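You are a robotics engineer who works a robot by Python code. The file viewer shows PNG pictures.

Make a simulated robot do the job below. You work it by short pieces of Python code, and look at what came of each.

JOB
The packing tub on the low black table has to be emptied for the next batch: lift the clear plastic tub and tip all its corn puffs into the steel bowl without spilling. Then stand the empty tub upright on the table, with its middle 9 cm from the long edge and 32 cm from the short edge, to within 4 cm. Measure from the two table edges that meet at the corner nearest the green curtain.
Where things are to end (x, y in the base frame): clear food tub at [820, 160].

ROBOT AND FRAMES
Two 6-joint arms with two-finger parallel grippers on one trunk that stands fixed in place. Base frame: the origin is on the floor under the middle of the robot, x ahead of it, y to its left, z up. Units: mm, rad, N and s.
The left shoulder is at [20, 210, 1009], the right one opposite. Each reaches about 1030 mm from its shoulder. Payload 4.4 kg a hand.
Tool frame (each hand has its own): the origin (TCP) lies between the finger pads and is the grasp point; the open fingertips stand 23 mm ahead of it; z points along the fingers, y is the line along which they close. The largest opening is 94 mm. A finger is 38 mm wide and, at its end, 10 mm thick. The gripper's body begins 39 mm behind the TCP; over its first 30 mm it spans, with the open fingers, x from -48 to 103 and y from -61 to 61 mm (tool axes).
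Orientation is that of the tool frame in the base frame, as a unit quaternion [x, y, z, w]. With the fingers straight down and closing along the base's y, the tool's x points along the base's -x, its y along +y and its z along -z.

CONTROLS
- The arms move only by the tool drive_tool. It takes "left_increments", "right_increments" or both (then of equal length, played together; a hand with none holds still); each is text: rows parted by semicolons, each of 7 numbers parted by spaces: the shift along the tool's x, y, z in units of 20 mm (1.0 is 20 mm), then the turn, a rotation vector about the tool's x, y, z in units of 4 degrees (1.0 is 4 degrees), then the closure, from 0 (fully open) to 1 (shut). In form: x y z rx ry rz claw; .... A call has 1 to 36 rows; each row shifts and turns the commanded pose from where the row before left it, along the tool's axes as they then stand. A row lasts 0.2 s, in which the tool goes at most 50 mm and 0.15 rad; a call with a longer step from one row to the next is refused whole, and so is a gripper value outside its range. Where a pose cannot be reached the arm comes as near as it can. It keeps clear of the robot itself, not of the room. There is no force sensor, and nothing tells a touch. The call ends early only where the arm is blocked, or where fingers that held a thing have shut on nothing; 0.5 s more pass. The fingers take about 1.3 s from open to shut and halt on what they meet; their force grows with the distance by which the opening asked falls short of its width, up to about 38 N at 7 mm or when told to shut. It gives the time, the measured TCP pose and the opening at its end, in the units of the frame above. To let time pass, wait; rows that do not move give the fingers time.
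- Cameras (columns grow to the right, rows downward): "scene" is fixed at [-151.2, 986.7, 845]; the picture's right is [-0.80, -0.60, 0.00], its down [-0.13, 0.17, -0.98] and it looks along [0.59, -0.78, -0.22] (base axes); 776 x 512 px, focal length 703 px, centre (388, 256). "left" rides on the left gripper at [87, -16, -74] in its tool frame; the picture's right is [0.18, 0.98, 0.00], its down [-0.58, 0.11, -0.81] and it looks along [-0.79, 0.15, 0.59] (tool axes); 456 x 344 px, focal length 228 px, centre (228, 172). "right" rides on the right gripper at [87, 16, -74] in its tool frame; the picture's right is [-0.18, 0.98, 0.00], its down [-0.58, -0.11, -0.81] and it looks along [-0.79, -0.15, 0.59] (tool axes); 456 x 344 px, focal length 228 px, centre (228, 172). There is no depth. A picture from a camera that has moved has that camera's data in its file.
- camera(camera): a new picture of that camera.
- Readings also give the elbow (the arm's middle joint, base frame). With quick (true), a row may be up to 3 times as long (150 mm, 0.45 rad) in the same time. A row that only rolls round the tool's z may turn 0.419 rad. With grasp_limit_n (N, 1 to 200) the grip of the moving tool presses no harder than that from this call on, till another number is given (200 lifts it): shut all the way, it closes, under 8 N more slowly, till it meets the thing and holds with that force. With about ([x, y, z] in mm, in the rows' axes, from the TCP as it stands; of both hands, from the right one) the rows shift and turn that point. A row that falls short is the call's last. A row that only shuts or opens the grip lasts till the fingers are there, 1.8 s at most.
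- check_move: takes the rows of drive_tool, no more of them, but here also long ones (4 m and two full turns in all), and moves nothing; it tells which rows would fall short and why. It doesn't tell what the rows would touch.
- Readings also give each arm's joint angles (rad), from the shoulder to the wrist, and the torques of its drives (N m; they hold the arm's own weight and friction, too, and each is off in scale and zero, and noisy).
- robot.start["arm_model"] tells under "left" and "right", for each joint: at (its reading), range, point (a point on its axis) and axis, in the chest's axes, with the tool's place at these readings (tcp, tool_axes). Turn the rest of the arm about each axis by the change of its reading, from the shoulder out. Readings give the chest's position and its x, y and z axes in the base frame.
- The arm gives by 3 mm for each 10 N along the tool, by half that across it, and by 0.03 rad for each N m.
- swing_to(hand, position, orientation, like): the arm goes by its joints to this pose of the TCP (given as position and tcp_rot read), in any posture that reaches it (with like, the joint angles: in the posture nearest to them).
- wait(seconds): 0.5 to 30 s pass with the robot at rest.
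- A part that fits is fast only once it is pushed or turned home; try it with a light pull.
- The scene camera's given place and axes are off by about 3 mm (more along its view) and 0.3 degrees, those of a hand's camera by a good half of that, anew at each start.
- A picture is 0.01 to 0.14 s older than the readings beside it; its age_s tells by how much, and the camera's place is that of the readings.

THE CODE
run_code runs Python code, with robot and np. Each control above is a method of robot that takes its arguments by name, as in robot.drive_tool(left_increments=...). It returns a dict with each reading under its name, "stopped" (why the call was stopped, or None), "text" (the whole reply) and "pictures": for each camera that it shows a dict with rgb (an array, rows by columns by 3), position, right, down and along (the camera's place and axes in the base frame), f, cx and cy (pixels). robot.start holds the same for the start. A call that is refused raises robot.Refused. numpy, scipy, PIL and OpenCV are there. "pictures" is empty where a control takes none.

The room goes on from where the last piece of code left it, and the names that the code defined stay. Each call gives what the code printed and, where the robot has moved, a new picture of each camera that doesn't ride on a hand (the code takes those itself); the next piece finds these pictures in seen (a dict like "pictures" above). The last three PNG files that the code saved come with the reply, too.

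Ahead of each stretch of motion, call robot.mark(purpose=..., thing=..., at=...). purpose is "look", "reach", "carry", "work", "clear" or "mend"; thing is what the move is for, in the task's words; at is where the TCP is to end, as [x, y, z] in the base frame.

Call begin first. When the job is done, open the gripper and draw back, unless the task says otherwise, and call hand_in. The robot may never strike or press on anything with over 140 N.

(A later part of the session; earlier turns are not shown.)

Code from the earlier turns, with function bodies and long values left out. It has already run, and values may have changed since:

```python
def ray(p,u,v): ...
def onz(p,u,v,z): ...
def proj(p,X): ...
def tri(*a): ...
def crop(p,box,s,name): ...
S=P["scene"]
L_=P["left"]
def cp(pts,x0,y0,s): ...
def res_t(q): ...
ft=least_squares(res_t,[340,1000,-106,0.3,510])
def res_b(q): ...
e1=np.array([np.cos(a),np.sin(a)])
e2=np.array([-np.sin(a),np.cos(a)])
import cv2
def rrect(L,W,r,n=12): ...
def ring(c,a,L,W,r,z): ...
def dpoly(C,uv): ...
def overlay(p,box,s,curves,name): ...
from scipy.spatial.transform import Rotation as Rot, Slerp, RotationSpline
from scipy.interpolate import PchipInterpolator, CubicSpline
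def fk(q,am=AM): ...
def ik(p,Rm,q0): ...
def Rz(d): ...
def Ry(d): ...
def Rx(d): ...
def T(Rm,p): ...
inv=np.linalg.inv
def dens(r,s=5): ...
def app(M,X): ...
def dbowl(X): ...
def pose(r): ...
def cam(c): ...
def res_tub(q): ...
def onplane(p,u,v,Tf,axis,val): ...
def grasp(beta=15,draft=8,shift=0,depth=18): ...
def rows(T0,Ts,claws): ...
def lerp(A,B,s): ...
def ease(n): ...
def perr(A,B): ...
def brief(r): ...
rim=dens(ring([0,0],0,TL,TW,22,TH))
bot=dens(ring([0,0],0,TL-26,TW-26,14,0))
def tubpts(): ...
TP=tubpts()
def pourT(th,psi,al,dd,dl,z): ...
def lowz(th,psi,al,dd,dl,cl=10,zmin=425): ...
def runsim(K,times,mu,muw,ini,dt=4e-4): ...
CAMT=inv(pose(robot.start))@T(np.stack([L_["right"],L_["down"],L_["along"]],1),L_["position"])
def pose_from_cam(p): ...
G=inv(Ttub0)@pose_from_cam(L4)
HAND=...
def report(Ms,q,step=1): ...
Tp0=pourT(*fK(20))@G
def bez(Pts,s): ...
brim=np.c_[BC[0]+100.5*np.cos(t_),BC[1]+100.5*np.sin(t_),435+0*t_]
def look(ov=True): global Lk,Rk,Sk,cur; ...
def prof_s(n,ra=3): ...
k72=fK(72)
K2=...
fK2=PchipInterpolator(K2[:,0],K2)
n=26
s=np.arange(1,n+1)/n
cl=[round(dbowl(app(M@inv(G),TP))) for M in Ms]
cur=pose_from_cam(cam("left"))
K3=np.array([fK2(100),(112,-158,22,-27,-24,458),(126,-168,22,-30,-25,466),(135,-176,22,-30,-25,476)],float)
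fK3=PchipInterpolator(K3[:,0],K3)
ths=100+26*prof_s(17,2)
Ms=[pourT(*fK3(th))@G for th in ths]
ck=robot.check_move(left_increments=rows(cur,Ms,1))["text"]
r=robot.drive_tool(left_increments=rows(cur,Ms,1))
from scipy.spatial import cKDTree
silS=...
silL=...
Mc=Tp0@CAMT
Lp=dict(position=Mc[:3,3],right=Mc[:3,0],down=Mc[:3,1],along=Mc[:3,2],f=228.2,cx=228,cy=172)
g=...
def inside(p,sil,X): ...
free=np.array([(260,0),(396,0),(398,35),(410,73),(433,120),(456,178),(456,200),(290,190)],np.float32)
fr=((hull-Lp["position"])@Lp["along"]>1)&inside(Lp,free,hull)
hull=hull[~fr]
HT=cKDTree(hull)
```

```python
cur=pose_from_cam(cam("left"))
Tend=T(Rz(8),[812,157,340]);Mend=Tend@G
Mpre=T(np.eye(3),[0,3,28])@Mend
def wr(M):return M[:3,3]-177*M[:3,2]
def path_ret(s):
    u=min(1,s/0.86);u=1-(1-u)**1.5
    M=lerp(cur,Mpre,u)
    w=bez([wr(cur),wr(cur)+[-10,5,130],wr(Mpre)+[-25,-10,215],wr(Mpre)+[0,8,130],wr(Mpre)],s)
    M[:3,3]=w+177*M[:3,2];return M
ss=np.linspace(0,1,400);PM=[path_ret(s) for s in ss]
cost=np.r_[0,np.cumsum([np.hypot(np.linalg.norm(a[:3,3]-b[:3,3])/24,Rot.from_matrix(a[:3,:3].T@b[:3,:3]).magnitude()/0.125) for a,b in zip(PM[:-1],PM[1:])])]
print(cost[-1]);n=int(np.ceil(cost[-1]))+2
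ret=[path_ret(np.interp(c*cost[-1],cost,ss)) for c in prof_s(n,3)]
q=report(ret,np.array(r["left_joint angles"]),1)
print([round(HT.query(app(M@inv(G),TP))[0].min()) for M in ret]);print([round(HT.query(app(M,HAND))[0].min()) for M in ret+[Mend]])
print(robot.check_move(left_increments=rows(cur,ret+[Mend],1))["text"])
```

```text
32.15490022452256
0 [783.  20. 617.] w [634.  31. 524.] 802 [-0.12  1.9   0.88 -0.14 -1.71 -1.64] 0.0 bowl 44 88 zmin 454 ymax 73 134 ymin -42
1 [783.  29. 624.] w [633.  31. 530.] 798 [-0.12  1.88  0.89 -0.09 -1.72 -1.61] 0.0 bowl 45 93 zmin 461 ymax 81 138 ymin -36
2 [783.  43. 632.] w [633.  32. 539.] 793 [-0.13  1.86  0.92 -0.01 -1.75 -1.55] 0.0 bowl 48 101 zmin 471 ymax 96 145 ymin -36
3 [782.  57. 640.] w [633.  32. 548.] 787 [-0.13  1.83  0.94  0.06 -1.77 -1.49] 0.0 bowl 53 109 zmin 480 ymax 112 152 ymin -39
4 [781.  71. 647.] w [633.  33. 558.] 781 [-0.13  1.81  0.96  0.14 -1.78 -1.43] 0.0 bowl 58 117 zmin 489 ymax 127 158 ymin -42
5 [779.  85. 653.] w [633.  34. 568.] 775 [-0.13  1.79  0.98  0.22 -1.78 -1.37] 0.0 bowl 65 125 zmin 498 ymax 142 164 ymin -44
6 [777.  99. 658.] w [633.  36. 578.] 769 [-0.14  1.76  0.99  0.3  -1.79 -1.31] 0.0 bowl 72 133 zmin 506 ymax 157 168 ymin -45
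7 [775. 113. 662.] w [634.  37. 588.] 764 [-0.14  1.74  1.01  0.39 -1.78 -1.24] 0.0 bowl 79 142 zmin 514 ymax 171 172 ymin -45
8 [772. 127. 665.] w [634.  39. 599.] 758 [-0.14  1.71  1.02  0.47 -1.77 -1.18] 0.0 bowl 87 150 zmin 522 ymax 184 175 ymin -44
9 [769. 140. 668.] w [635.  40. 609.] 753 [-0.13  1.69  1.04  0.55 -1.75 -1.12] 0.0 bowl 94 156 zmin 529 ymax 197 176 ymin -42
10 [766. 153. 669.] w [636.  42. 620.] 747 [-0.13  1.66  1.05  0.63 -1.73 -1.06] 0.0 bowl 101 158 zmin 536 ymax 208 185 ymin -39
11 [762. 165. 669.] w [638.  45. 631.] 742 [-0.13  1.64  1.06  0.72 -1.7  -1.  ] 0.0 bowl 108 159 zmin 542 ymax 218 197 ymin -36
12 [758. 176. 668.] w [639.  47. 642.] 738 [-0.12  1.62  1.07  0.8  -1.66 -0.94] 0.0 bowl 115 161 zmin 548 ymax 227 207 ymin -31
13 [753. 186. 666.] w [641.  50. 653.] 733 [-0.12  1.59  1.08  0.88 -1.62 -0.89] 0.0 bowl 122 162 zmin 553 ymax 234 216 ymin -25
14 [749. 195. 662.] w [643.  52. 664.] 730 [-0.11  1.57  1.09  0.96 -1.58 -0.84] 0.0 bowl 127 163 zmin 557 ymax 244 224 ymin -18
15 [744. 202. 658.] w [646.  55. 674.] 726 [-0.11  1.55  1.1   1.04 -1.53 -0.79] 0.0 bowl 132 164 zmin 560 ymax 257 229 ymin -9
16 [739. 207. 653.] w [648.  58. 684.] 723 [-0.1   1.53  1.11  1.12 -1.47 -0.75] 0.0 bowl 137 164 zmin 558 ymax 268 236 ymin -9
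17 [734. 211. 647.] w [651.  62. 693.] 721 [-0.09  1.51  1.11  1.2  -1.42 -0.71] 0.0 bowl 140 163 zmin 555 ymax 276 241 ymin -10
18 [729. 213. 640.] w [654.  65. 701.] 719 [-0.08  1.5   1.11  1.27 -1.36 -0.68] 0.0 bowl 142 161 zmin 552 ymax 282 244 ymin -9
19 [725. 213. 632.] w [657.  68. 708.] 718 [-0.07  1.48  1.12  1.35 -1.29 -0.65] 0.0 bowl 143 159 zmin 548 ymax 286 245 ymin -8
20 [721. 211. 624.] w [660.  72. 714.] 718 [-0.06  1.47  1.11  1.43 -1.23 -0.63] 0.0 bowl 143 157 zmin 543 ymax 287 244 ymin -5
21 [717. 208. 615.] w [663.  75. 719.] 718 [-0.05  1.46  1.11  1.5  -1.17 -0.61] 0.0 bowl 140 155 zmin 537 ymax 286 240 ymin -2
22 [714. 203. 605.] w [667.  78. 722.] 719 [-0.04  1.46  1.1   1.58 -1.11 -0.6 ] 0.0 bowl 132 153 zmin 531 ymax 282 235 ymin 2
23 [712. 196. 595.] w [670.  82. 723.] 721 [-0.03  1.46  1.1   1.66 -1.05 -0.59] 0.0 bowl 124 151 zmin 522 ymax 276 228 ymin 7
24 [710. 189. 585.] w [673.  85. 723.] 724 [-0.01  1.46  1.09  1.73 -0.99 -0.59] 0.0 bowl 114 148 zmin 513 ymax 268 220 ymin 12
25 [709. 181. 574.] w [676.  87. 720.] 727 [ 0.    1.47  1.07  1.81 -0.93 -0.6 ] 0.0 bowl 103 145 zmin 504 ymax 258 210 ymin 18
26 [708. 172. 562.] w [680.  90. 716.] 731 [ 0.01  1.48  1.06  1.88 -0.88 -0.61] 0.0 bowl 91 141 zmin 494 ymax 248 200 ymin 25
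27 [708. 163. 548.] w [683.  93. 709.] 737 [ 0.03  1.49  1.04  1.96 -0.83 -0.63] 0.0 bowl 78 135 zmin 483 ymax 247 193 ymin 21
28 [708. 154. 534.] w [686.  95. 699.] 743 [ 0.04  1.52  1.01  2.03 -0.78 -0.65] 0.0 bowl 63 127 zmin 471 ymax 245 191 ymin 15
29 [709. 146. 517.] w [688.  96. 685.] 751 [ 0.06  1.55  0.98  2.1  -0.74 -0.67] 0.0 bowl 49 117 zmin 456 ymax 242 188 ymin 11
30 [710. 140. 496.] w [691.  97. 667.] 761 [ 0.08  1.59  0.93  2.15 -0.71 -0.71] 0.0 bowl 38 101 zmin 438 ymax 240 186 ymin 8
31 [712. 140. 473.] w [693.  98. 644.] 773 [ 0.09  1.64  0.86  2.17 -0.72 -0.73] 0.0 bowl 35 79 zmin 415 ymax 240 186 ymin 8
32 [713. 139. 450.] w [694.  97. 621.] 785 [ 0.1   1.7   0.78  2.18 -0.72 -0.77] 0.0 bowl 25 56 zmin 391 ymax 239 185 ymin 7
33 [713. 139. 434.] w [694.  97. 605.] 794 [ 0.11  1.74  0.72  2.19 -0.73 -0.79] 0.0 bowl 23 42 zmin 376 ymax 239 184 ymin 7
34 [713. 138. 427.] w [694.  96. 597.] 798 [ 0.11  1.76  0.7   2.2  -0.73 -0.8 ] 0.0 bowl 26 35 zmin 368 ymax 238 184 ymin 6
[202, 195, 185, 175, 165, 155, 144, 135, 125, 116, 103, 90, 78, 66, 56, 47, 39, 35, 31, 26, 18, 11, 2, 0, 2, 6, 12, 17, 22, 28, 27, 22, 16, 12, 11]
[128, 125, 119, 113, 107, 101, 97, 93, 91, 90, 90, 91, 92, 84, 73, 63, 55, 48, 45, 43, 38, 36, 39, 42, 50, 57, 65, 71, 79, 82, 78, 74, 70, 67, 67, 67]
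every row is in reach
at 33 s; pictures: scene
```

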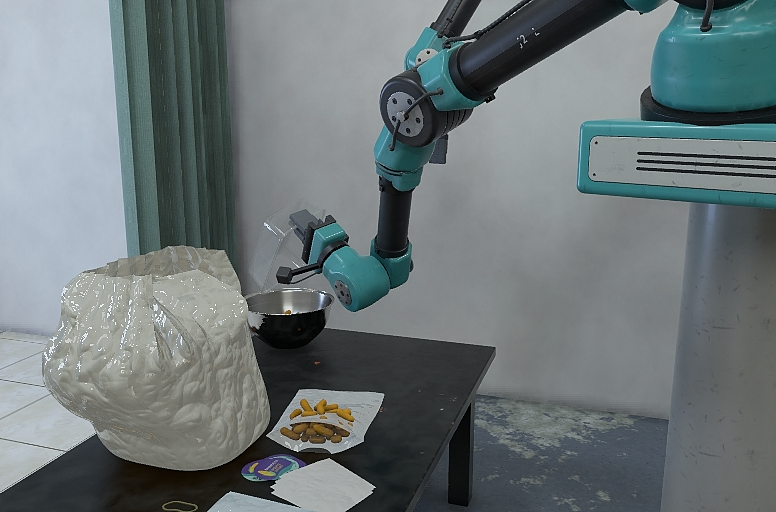

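```python
cT=app(inv(G),np.array([-30,0,30.]))
def path_ret(s):
    u=min(1,s/0.80);u=1-(1-u)**1.35
    M=lerp(cur,Mpre,u);c0=app(cur,cT);c1=app(Mpre,cT)
    c=bez([c0,c0+[-25,45,5],c1+[-8,-45,175],c1+[0,12,120],c1],s)
    M[:3,3]=c-M[:3,:3]@cT;return M
PM=[path_ret(s) for s in ss]
cost=np.r_[0,np.cumsum([np.hypot(np.linalg.norm(a[:3,3]-b[:3,3])/24,Rot.from_matrix(a[:3,:3].T@b[:3,:3]).magnitude()/0.135) for a,b in zip(PM[:-1],PM[1:])])]
print(cost[-1]);n=int(np.ceil(cost[-1]))+2
ret=[path_ret(np.interp(c*cost[-1],cost,ss)) for c in prof_s(n,3)]
q=report(ret+[Mend],np.array(r["left_joint angles"]),1)
print([round(HT.query(app(M@inv(G),TP))[0].min()) for M in ret]);print([round(HT.query(app(M,HAND))[0].min()) for M in ret+[Mend]])
print(robot.check_move(left_increments=rows(cur,ret+[Mend],1))["text"])
```

```text
26.728070632503574
0 [782.  17. 614.] w [632.  26. 520.] 805 [-0.12  1.91  0.85 -0.12 -1.7  -1.64] 0.0 bowl 45 84 zmin 451 ymax 70 130 ymin -45
1 [780.  20. 612.] w [630.  16. 519.] 806 [-0.14  1.93  0.83 -0.04 -1.71 -1.59] 0.0 bowl 49 83 zmin 450 ymax 72 126 ymin -49
2 [776.  25. 611.] w [626.   1. 519.] 807 [-0.16  1.94  0.79  0.09 -1.72 -1.51] 0.0 bowl 54 82 zmin 451 ymax 80 120 ymin -70
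3 [771.  30. 609.] w [624. -13. 521.] 807 [-0.18  1.95  0.75  0.21 -1.72 -1.44] 0.0 bowl 57 82 zmin 452 ymax 86 114 ymin -89
4 [767.  34. 606.] w [622. -26. 525.] 808 [-0.2   1.95  0.72  0.34 -1.72 -1.38] 0.0 bowl 59 84 zmin 454 ymax 92 106 ymin -106
5 [763.  39. 604.] w [622. -39. 531.] 807 [-0.22  1.95  0.7   0.46 -1.71 -1.31] 0.0 bowl 60 84 zmin 456 ymax 97 96 ymin -121
6 [758.  43. 602.] w [622. -50. 539.] 807 [-0.23  1.95  0.68  0.58 -1.69 -1.25] 0.0 bowl 61 80 zmin 460 ymax 100 86 ymin -133
7 [754.  48. 600.] w [623. -60. 548.] 805 [-0.25  1.93  0.67  0.7  -1.68 -1.19] 0.0 bowl 62 77 zmin 465 ymax 103 80 ymin -142
8 [750.  52. 597.] w [625. -68. 559.] 803 [-0.25  1.92  0.67  0.81 -1.65 -1.12] 0.0 bowl 63 76 zmin 470 ymax 106 84 ymin -148
9 [746.  57. 595.] w [628. -74. 572.] 801 [-0.26  1.9   0.67  0.92 -1.63 -1.06] 0.0 bowl 63 75 zmin 476 ymax 107 88 ymin -151
10 [742.  61. 592.] w [632. -78. 585.] 798 [-0.26  1.87  0.68  1.03 -1.6  -1.  ] 0.0 bowl 64 75 zmin 482 ymax 108 91 ymin -150
11 [738.  66. 590.] w [636. -79. 599.] 794 [-0.26  1.84  0.7   1.13 -1.56 -0.95] 0.0 bowl 64 76 zmin 489 ymax 118 94 ymin -146
12 [734.  70. 587.] w [641. -78. 613.] 790 [-0.25  1.81  0.72  1.23 -1.52 -0.89] 0.0 bowl 64 78 zmin 491 ymax 129 98 ymin -144
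13 [730.  75. 584.] w [646. -74. 628.] 786 [-0.24  1.78  0.75  1.33 -1.47 -0.84] 0.0 bowl 64 81 zmin 492 ymax 140 105 ymin -145
14 [727.  80. 581.] w [651. -68. 642.] 781 [-0.23  1.75  0.77  1.42 -1.41 -0.79] 0.0 bowl 63 84 zmin 493 ymax 150 111 ymin -142
15 [724.  85. 577.] w [657. -59. 655.] 776 [-0.21  1.71  0.8   1.5  -1.35 -0.74] 0.0 bowl 61 89 zmin 493 ymax 159 117 ymin -135
16 [722.  90. 573.] w [663. -48. 668.] 772 [-0.19  1.68  0.83  1.58 -1.29 -0.7 ] 0.0 bowl 60 94 zmin 493 ymax 167 123 ymin -125
17 [719.  95. 569.] w [668. -34. 678.] 767 [-0.17  1.65  0.86  1.66 -1.21 -0.67] 0.0 bowl 58 99 zmin 492 ymax 174 128 ymin -110
18 [717. 101. 564.] w [673. -18. 687.] 763 [-0.14  1.62  0.89  1.74 -1.14 -0.64] 0.0 bowl 56 105 zmin 490 ymax 180 133 ymin -93
19 [716. 107. 558.] w [678.   0. 694.] 759 [-0.11  1.6   0.91  1.81 -1.06 -0.63] 0.0 bowl 53 110 zmin 485 ymax 185 137 ymin -72
20 [715. 112. 551.] w [683.  20. 698.] 756 [-0.07  1.58  0.93  1.89 -0.98 -0.62] 0.0 bowl 49 115 zmin 481 ymax 189 142 ymin -49
21 [714. 118. 542.] w [687.  40. 699.] 754 [-0.04  1.56  0.95  1.97 -0.9  -0.63] 0.0 bowl 45 119 zmin 475 ymax 197 145 ymin -27
22 [713. 124. 532.] w [690.  62. 696.] 754 [ 0.    1.55  0.95  2.05 -0.82 -0.65] 0.0 bowl 40 120 zmin 468 ymax 213 159 ymin -16
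23 [713. 130. 518.] w [693.  82. 687.] 757 [ 0.04  1.56  0.95  2.14 -0.75 -0.69] 0.0 bowl 36 116 zmin 458 ymax 227 173 ymin -5
24 [713. 135. 498.] w [694.  93. 668.] 764 [ 0.07  1.59  0.91  2.17 -0.72 -0.72] 0.0 bowl 33 101 zmin 439 ymax 235 181 ymin 3
25 [713. 139. 474.] w [694.  97. 645.] 774 [ 0.09  1.64  0.85  2.17 -0.72 -0.74] 0.0 bowl 34 79 zmin 415 ymax 239 185 ymin 7
26 [713. 140. 450.] w [694.  98. 621.] 785 [ 0.1   1.7   0.78  2.18 -0.72 -0.77] 0.0 bowl 25 56 zmin 392 ymax 239 185 ymin 8
27 [713. 139. 434.] w [694.  97. 605.] 794 [ 0.11  1.74  0.72  2.19 -0.72 -0.79] 0.0 bowl 24 42 zmin 376 ymax 239 185 ymin 7
28 [713. 138. 427.] w [694.  96. 597.] 798 [ 0.11  1.76  0.7   2.2  -0.73 -0.8 ] 0.0 bowl 26 35 zmin 368 ymax 238 184 ymin 6
29 [713. 135. 399.] w [694.  93. 569.] 813 [ 0.13  1.84  0.57  2.23 -0.75 -0.85] 0.0 bowl 31 20 zmin 340 ymax 235 181 ymin 3
[203, 200, 195, 192, 187, 179, 171, 165, 160, 155, 152, 150, 147, 139, 126, 114, 102, 90, 81, 75, 67, 60, 52, 44, 31, 23, 16, 12, 11]
[131, 135, 140, 145, 153, 163, 174, 185, 184, 179, 174, 170, 167, 164, 157, 150, 143, 138, 133, 127, 121, 115, 108, 98, 83, 75, 70, 67, 67, 67]
every row is in reach
at 33 s; pictures: scene
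```

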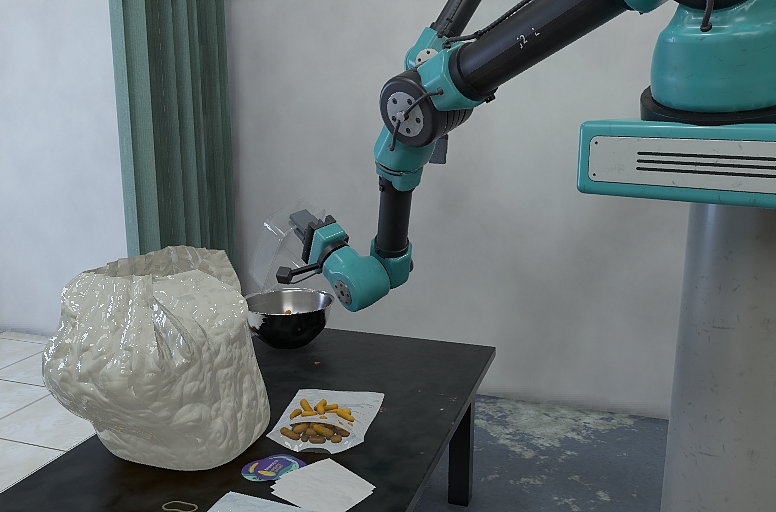

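```python
def path_ret(s):
    u=min(1,s/0.80);u=1-(1-u)**1.35
    M=lerp(cur,Mpre,u);c0=app(cur,cT);c1=app(Mpre,cT)
    c=bez([c0,c0+[-20,125,-5],c1+[-6,-12,165],c1+[0,6,120],c1],s)
    M[:3,3]=c-M[:3,:3]@cT;return M
PM=[path_ret(s) for s in ss]
cost=np.r_[0,np.cumsum([np.hypot(np.linalg.norm(a[:3,3]-b[:3,3])/20,Rot.from_matrix(a[:3,:3].T@b[:3,:3]).magnitude()/0.145) for a,b in zip(PM[:-1],PM[1:])])]
n=int(np.ceil(cost[-1]))+2
ret=[path_ret(np.interp(c*cost[-1],cost,ss)) for c in prof_s(n,3)]
q=np.array(r["left_joint angles"]);dR=[]
for M in ret:
    q,e=ik(M[:3,3],M[:3,:3],q);_,_,pts=fk(q);f_=pts[5]-pts[4];ax=np.cross(f_,M[:3,2]);ax/=np.linalg.norm(ax)
    X=np.vstack([pts[5]+ax*t for t in np.linspace(-85,85,9)]+[pts[5]+(pts[3]-pts[5])*t for t in np.linspace(0,1,9)])
    dR.append(round(np.linalg.norm(X-np.clip(X,[630,-285,714],[705,-163,950]),axis=1).min()-45))
dB=[round(HT.query(app(M@inv(G),TP))[0].min()) for M in ret];dW=[round(dbowl(app(M@inv(G),TP))) for M in ret]
print(n,dR,dB,dW,sep="\n")
ck=robot.check_move(left_increments=rows(cur,ret+[Mend],1))["text"];print(ck)
assert "every row" in ck and min(dR)>35 and min(dB[:-5])>=22 and min(dW)>=20
robot.mark(purpose="carry",thing="empty tub",at=Mend[:3,3].round().tolist())
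r=robot.drive_tool(left_increments=rows(cur,ret,1));brief(r)
look(True);print(perr(Mpre,cur))
```

```text
29
[173, 170, 165, 158, 150, 140, 130, 118, 107, 95, 84, 76, 70, 70, 75, 86, 101, 117, 134, 144, 153, 163, 174, 184, 190, 196, 202, 207, 210]
[201, 193, 183, 174, 166, 154, 143, 132, 124, 117, 112, 109, 108, 101, 90, 78, 68, 59, 53, 50, 47, 42, 40, 32, 25, 19, 16, 12, 11]
[43, 43, 43, 43, 45, 45, 45, 45, 46, 47, 48, 49, 49, 50, 51, 52, 53, 54, 53, 52, 50, 47, 42, 37, 35, 33, 24, 24, 26]
every row is in reach
None 39.1 [710.5, 140.6, 425.5] 6.5 [0.115, 1.758, 0.0, 0.707, 2.19, -0.721, -0.789] [-12.23, -39.95, -0.16, -10.43, 0.7, -0.39, 0.27]
(array([-3. ,  2. ,  2.2]), array([ 0.1 ,  0.07, -0.32]))
at 39 s; pictures: scene, a.png, b.png, c.png
```

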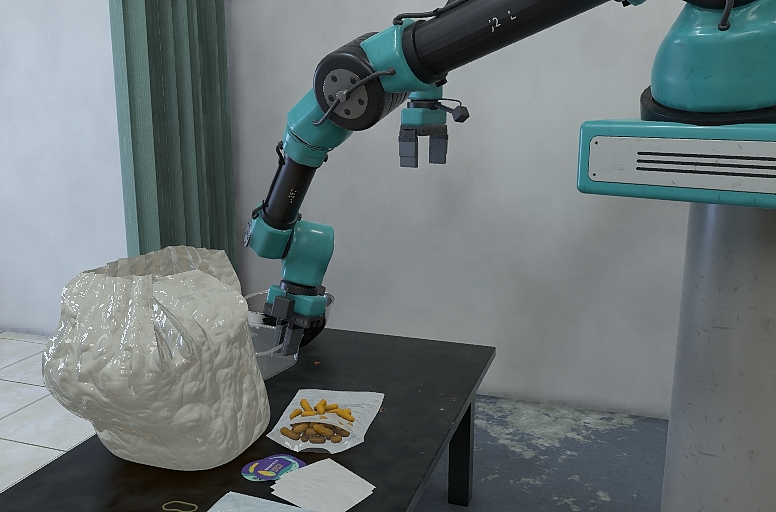

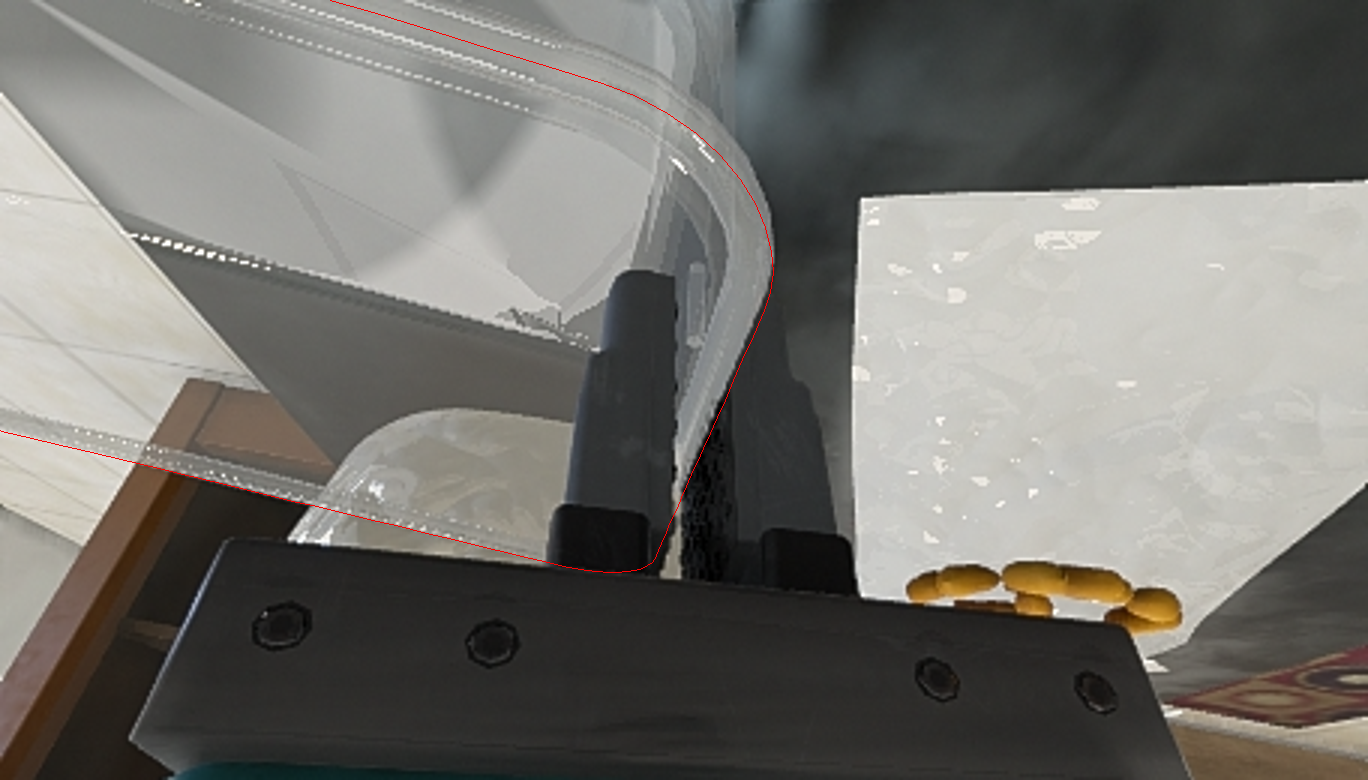

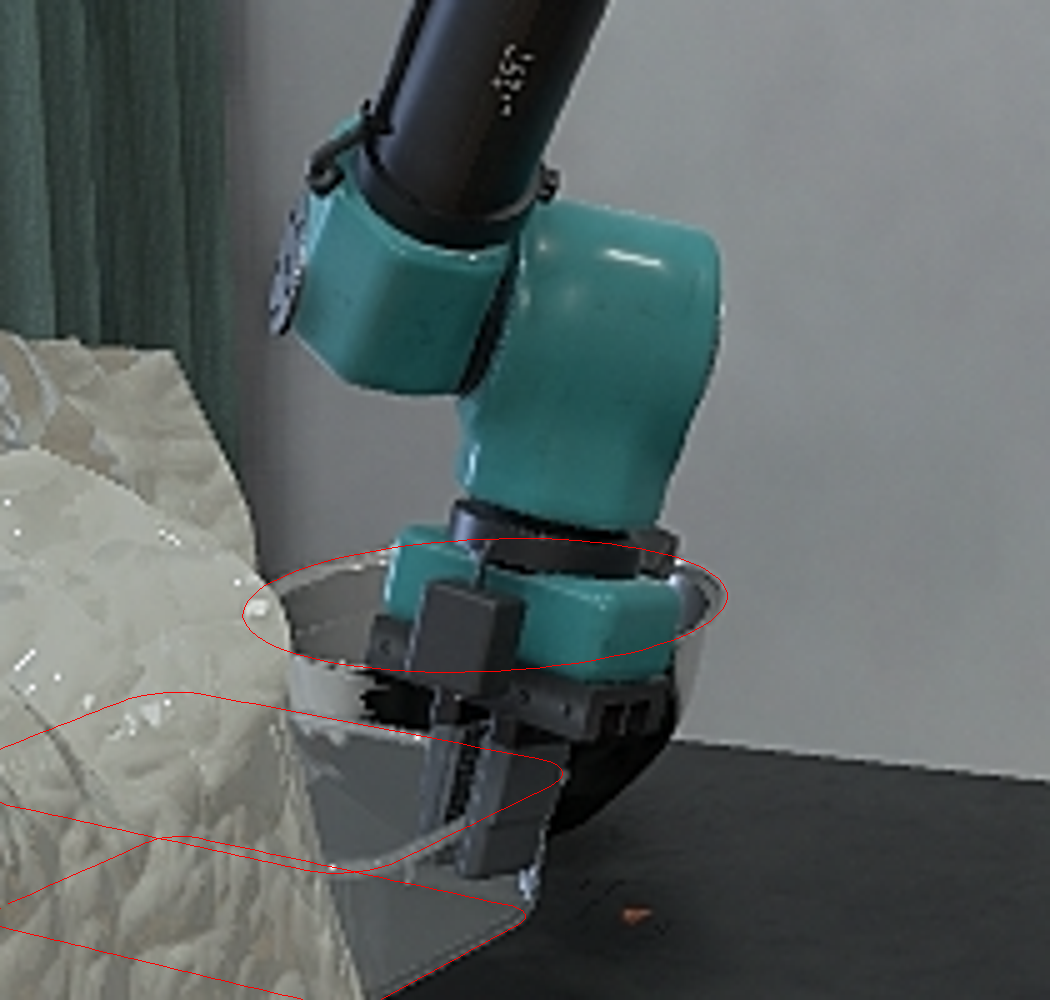

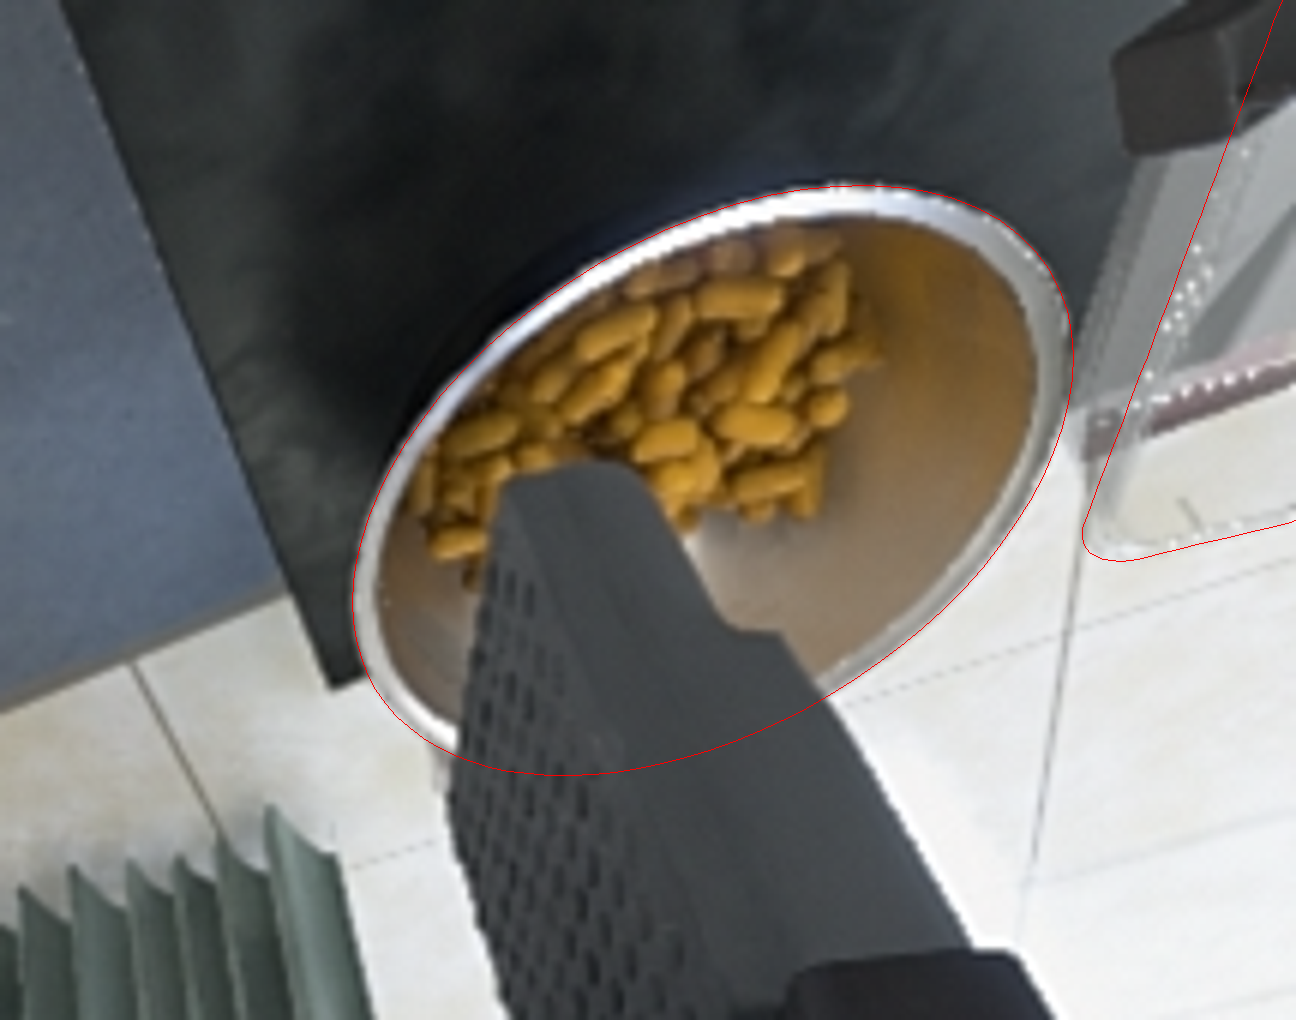

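```python
cur=pose_from_cam(cam("left"));print(perr(Mpre,cur),(cur@inv(G)).round(3))
Tend=T(Rz(8),[813,159,340]);Mend=Tend@G
robot.mark(purpose="carry",thing="empty tub",at=Mend[:3,3].round().tolist())
r=robot.drive_tool(left_increments=rows(cur,[lerp(cur,Mend,s) for s in ease(6)],1));brief(r)
look(True);print(perr(Mend,cur),(cur@inv(G)).round(3))
overlay(Sk,(220,260,360,400),7,[app(cur@inv(G),rim),app(Tend,bot)],"b.png")
```

```text
(array([-3. ,  2. ,  2.2]), array([ 0.1 ,  0.07, -0.32])) [[  0.99   -0.144  -0.003 809.805]
 [  0.144   0.99    0.002 163.507]
 [  0.003  -0.002   1.    366.567]
 [  0.      0.      0.      1.   ]]
None 40.6 [713.7, 133.3, 398.4] 6.5 [0.124, 1.845, 0.0, 0.571, 2.231, -0.747, -0.85] [-12.99, -39.42, 0.26, -10.0, 0.95, -0.12, 0.22]
(array([ 1.8,  0.1, -0.6]), array([ 0.1 , -0.08, -0.13])) [[  0.99   -0.141  -0.002 813.182]
 [  0.141   0.99   -0.001 157.342]
 [  0.002   0.001   1.    340.416]
 [  0.      0.      0.      1.   ]]
at 41 s; pictures: scene, a.png, c.png, b.png
```

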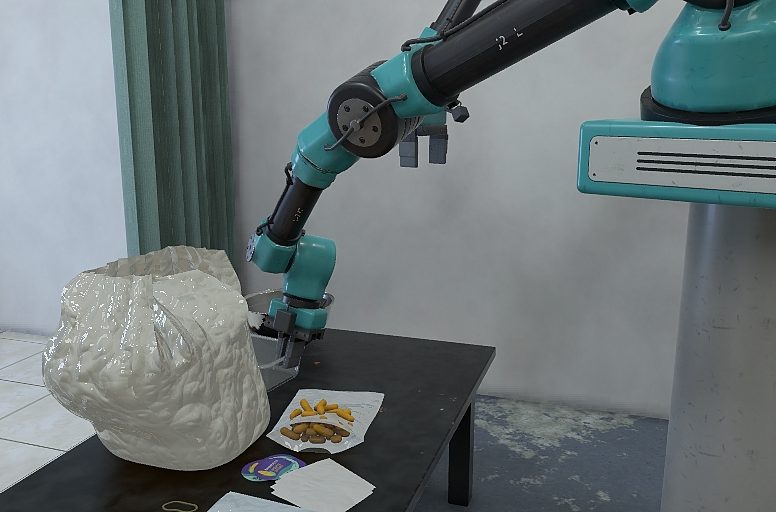

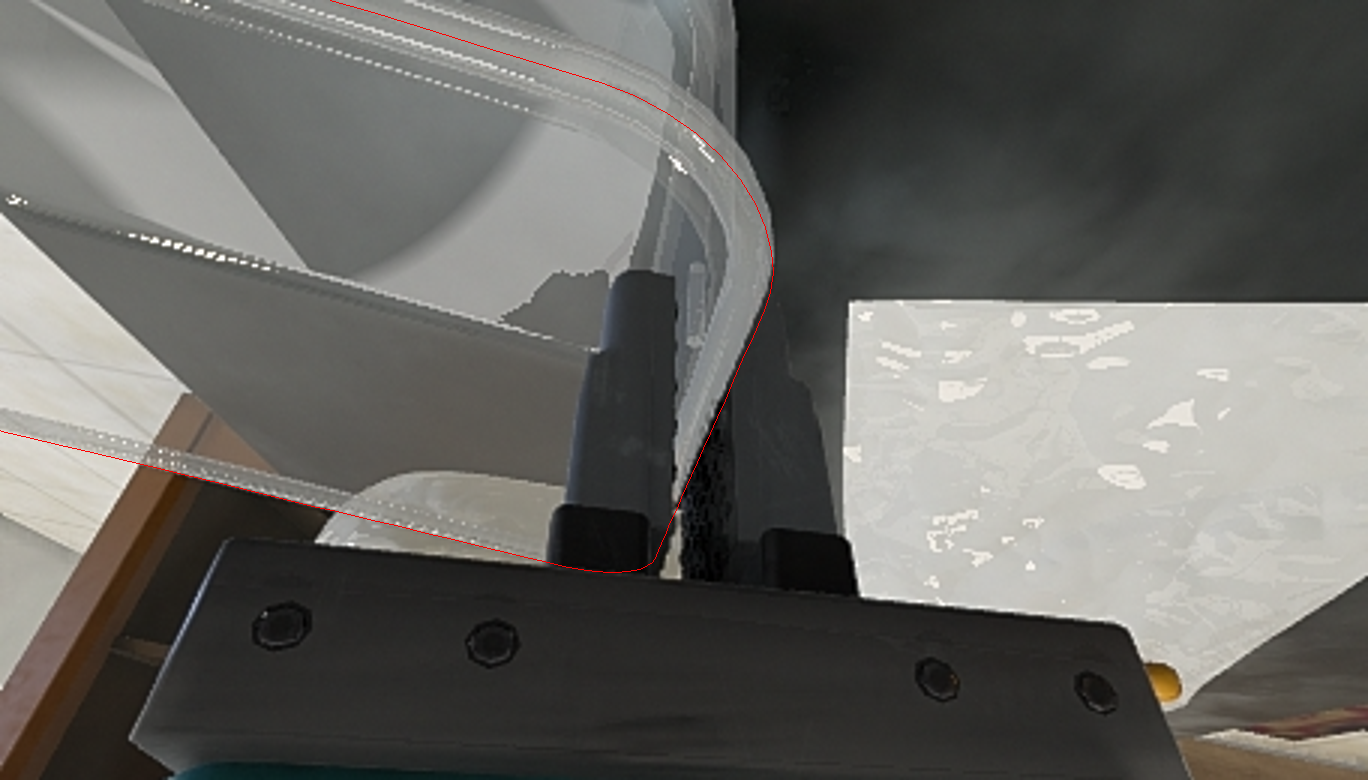

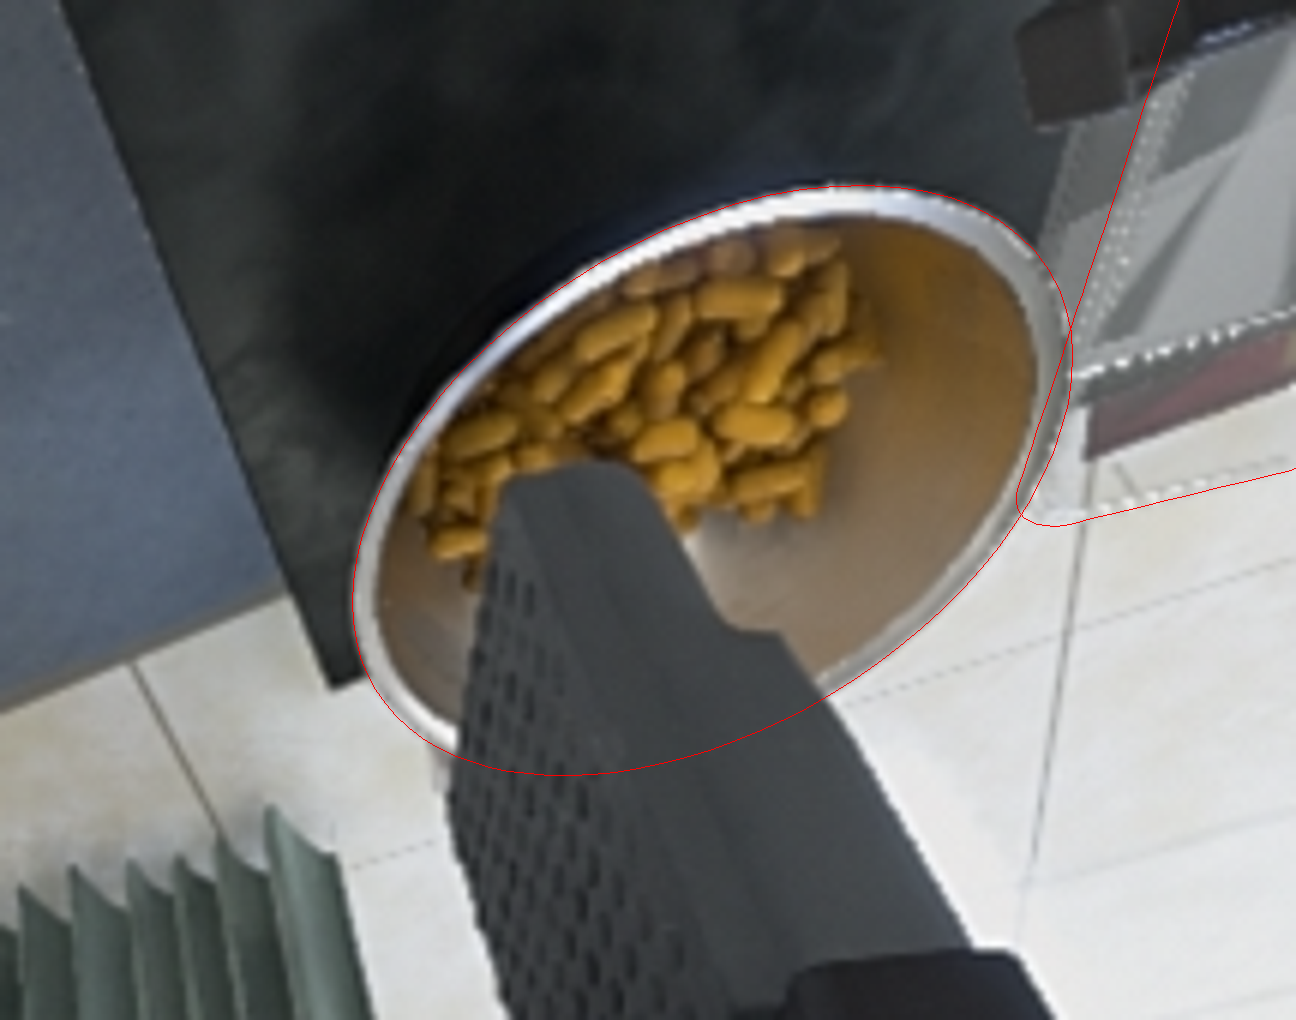

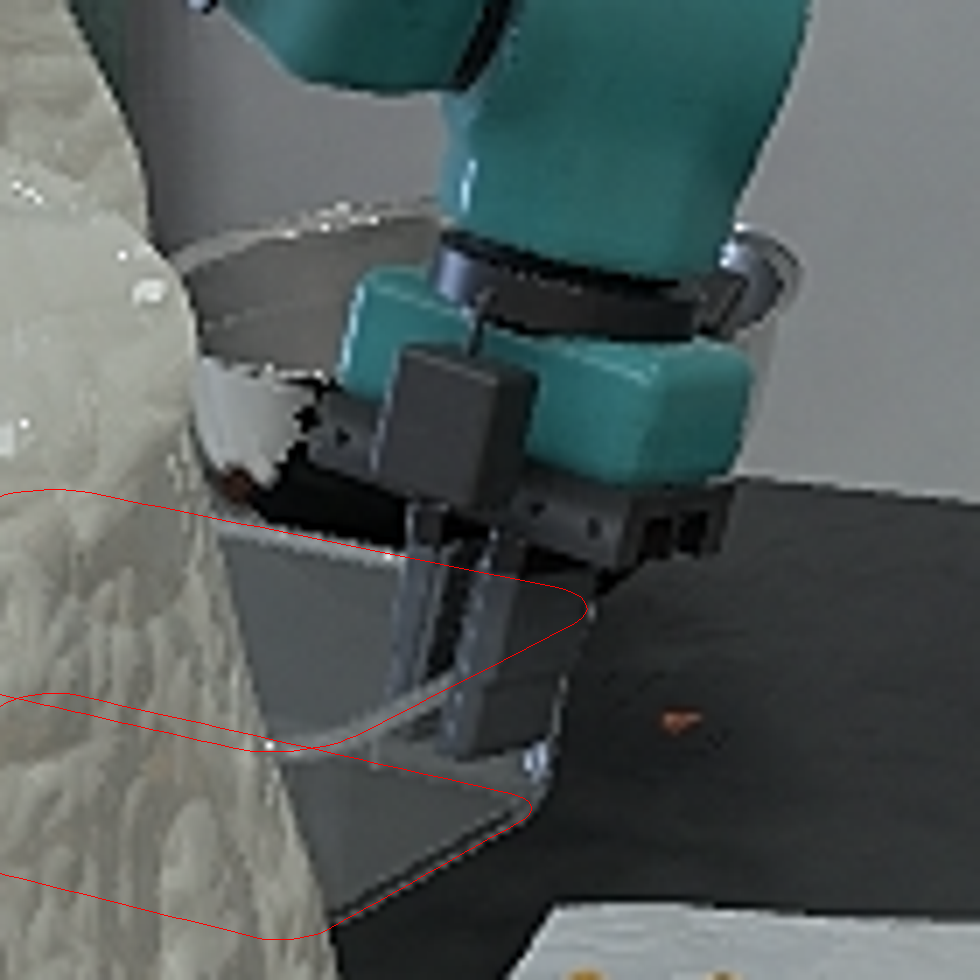

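```python
p0=cur[:3,3];pe=p0+[-70,-45,160]
out=[T(cur[:3,:3],bez([p0,p0-90*cur[:3,2],pe],s)) for s in ease(9)]
print([round(dbowl(app(M,HAND))) for M in out])
rw="0 0 0 0 0 0 0.65; "+rows(cur,out,0)
ck=robot.check_move(left_increments=rw)["text"];print(ck);assert "every row" in ck
robot.mark(purpose="clear",thing="empty tub",at=pe.round().tolist())
r=robot.drive_tool(left_increments=rw);brief(r)
Tfin=cur@inv(G)
Lk=cam("left");Sk=cam("scene");Rk=cam("right")
overlay(Lk,(0,0,456,344),3,[app(Tfin,rim)],"a.png")
overlay(Sk,(180,230,520,512),4,[app(Tfin,rim),brim],"b.png")
overlay(Rk,(0,0,456,230),3,[app(Tfin,rim)],"c.png")
c=Tfin[:2,3];print(c,(-(c-ft.x[1:3])@e1).round(),((c-ft.x[1:3])@e2).round())
```

```text
[20, 30, 50, 77, 105, 129, 147, 161, 166]
every row is in reach
None 43.5 [643.9, 89.5, 558.3] 94.0 [-0.04, 1.426, 0.0, 1.274, 2.032, -0.674, -0.408] [-10.97, -40.48, 0.77, -8.23, 0.68, -0.7, 0.14]
[813.182 157.342] 94.0 309.0
at 44 s; pictures: scene, a.png, b.png, c.png
```

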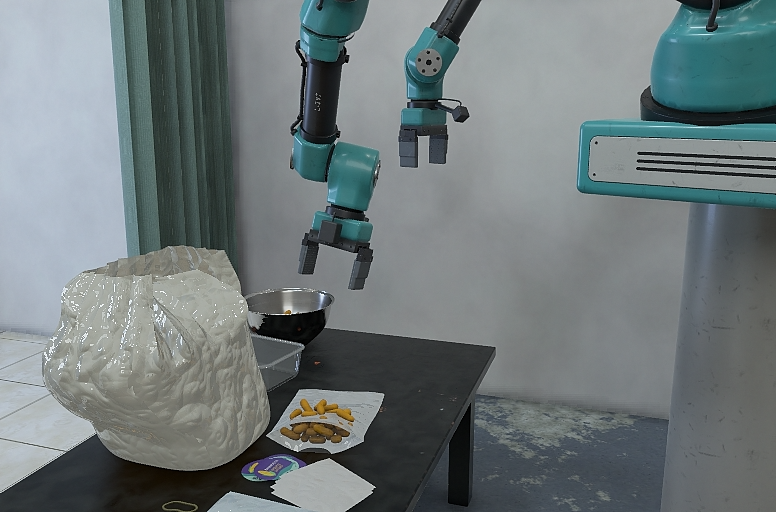

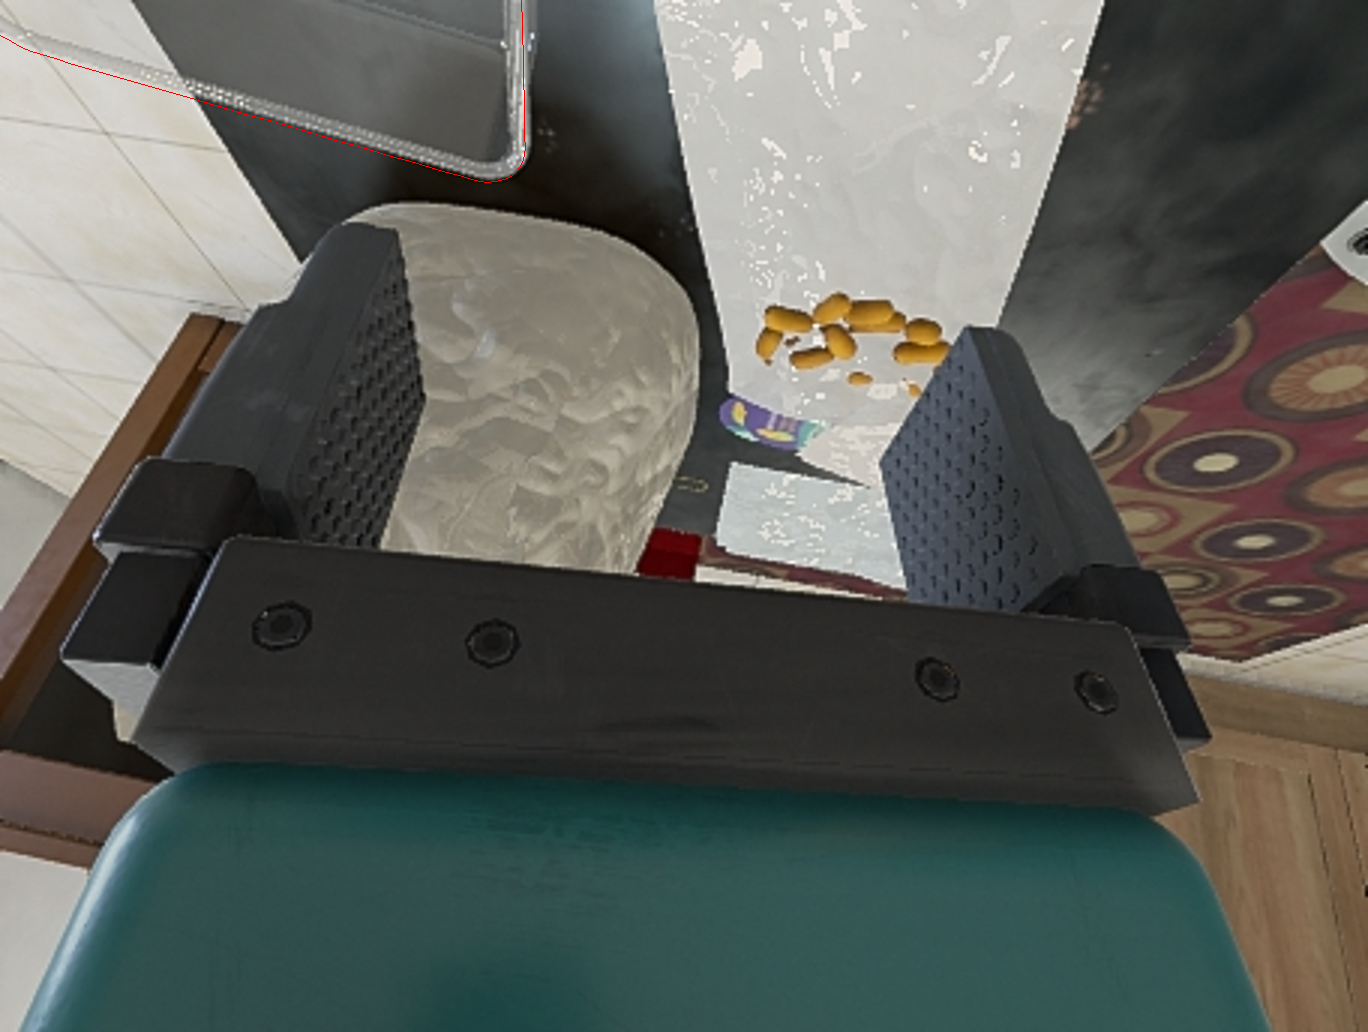

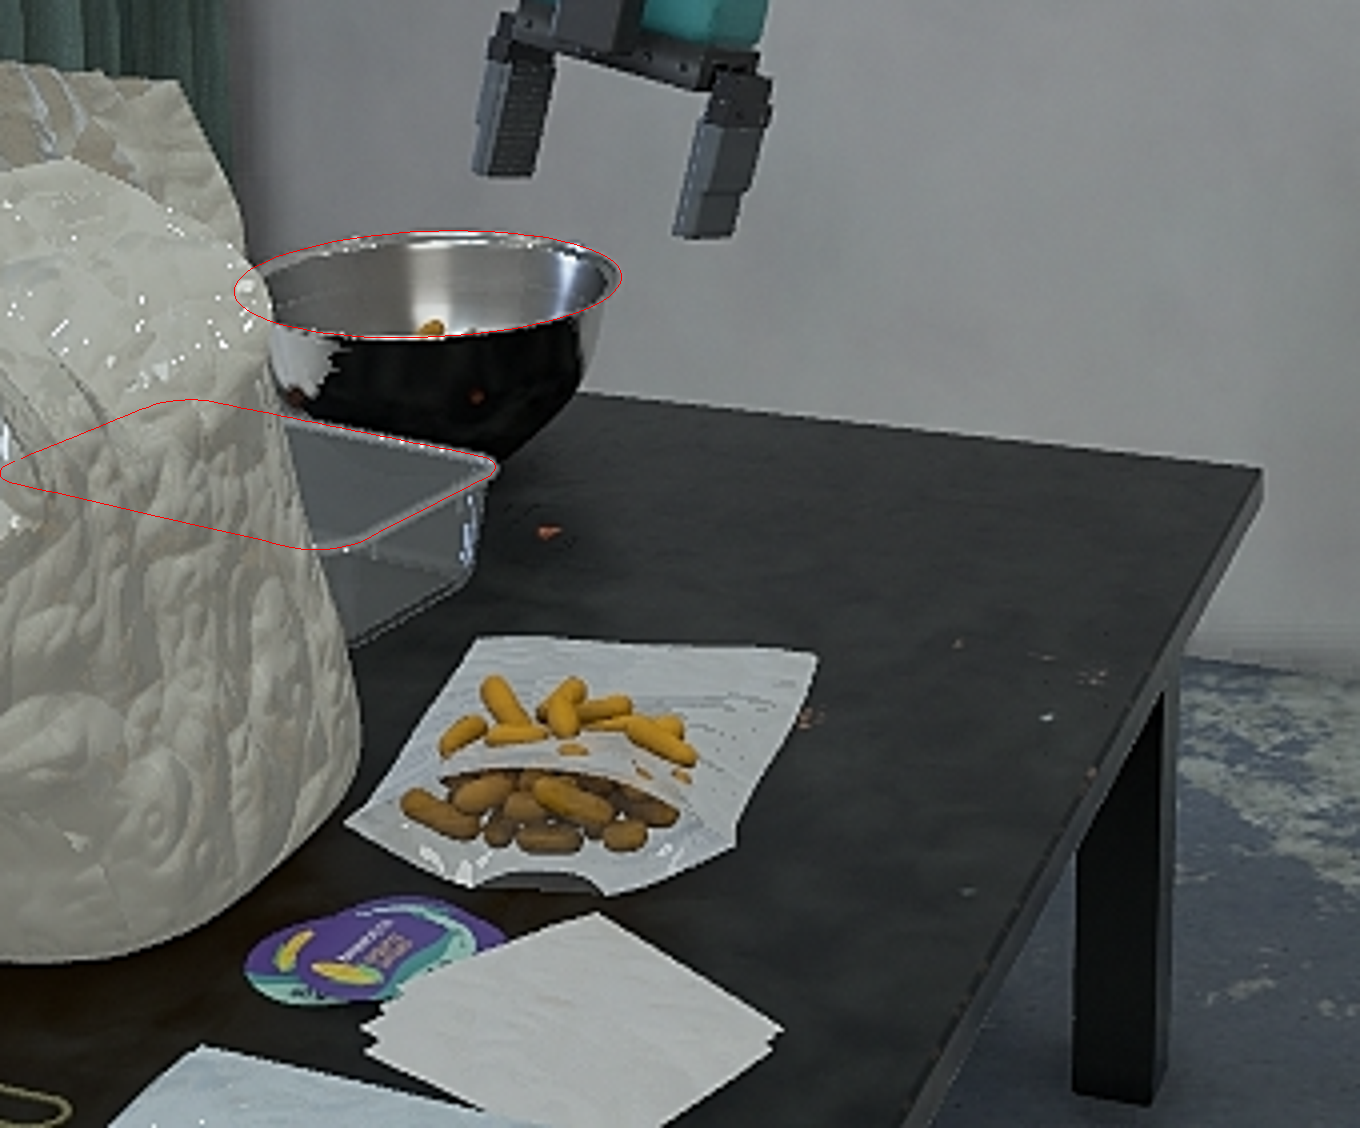

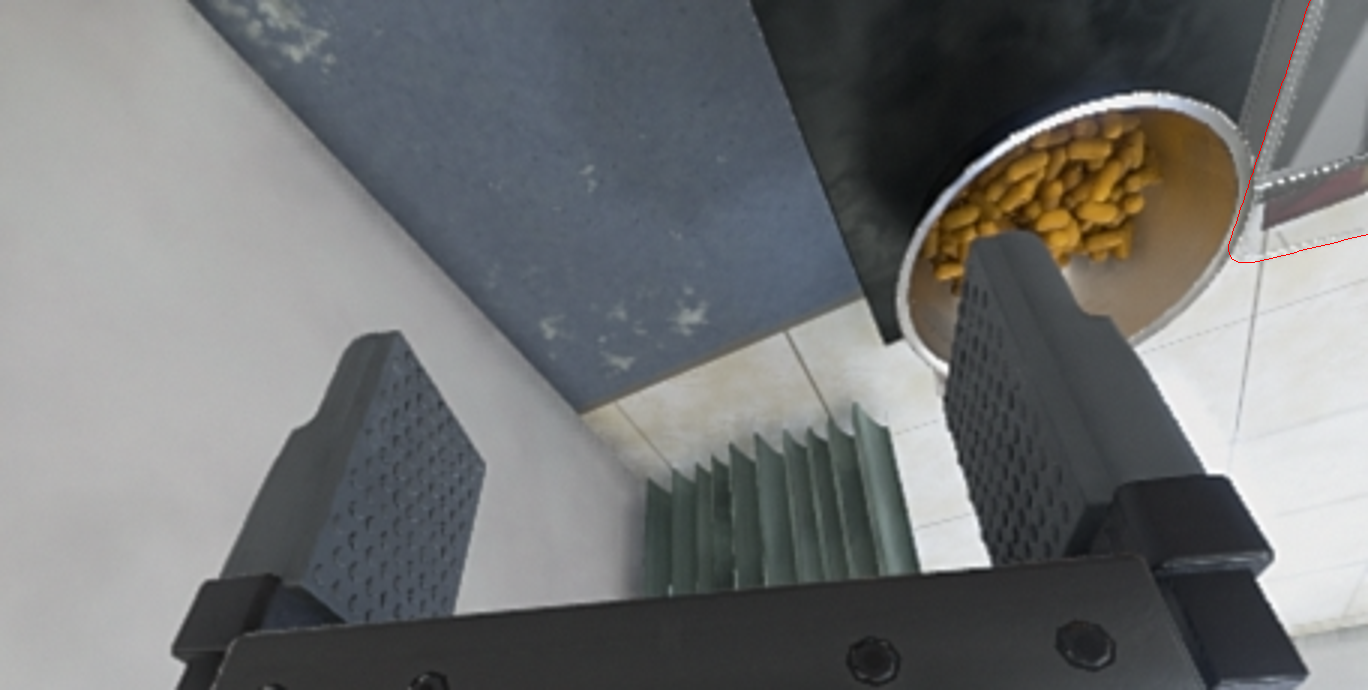

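Request:
hand_in()

```text
Handed in.
```

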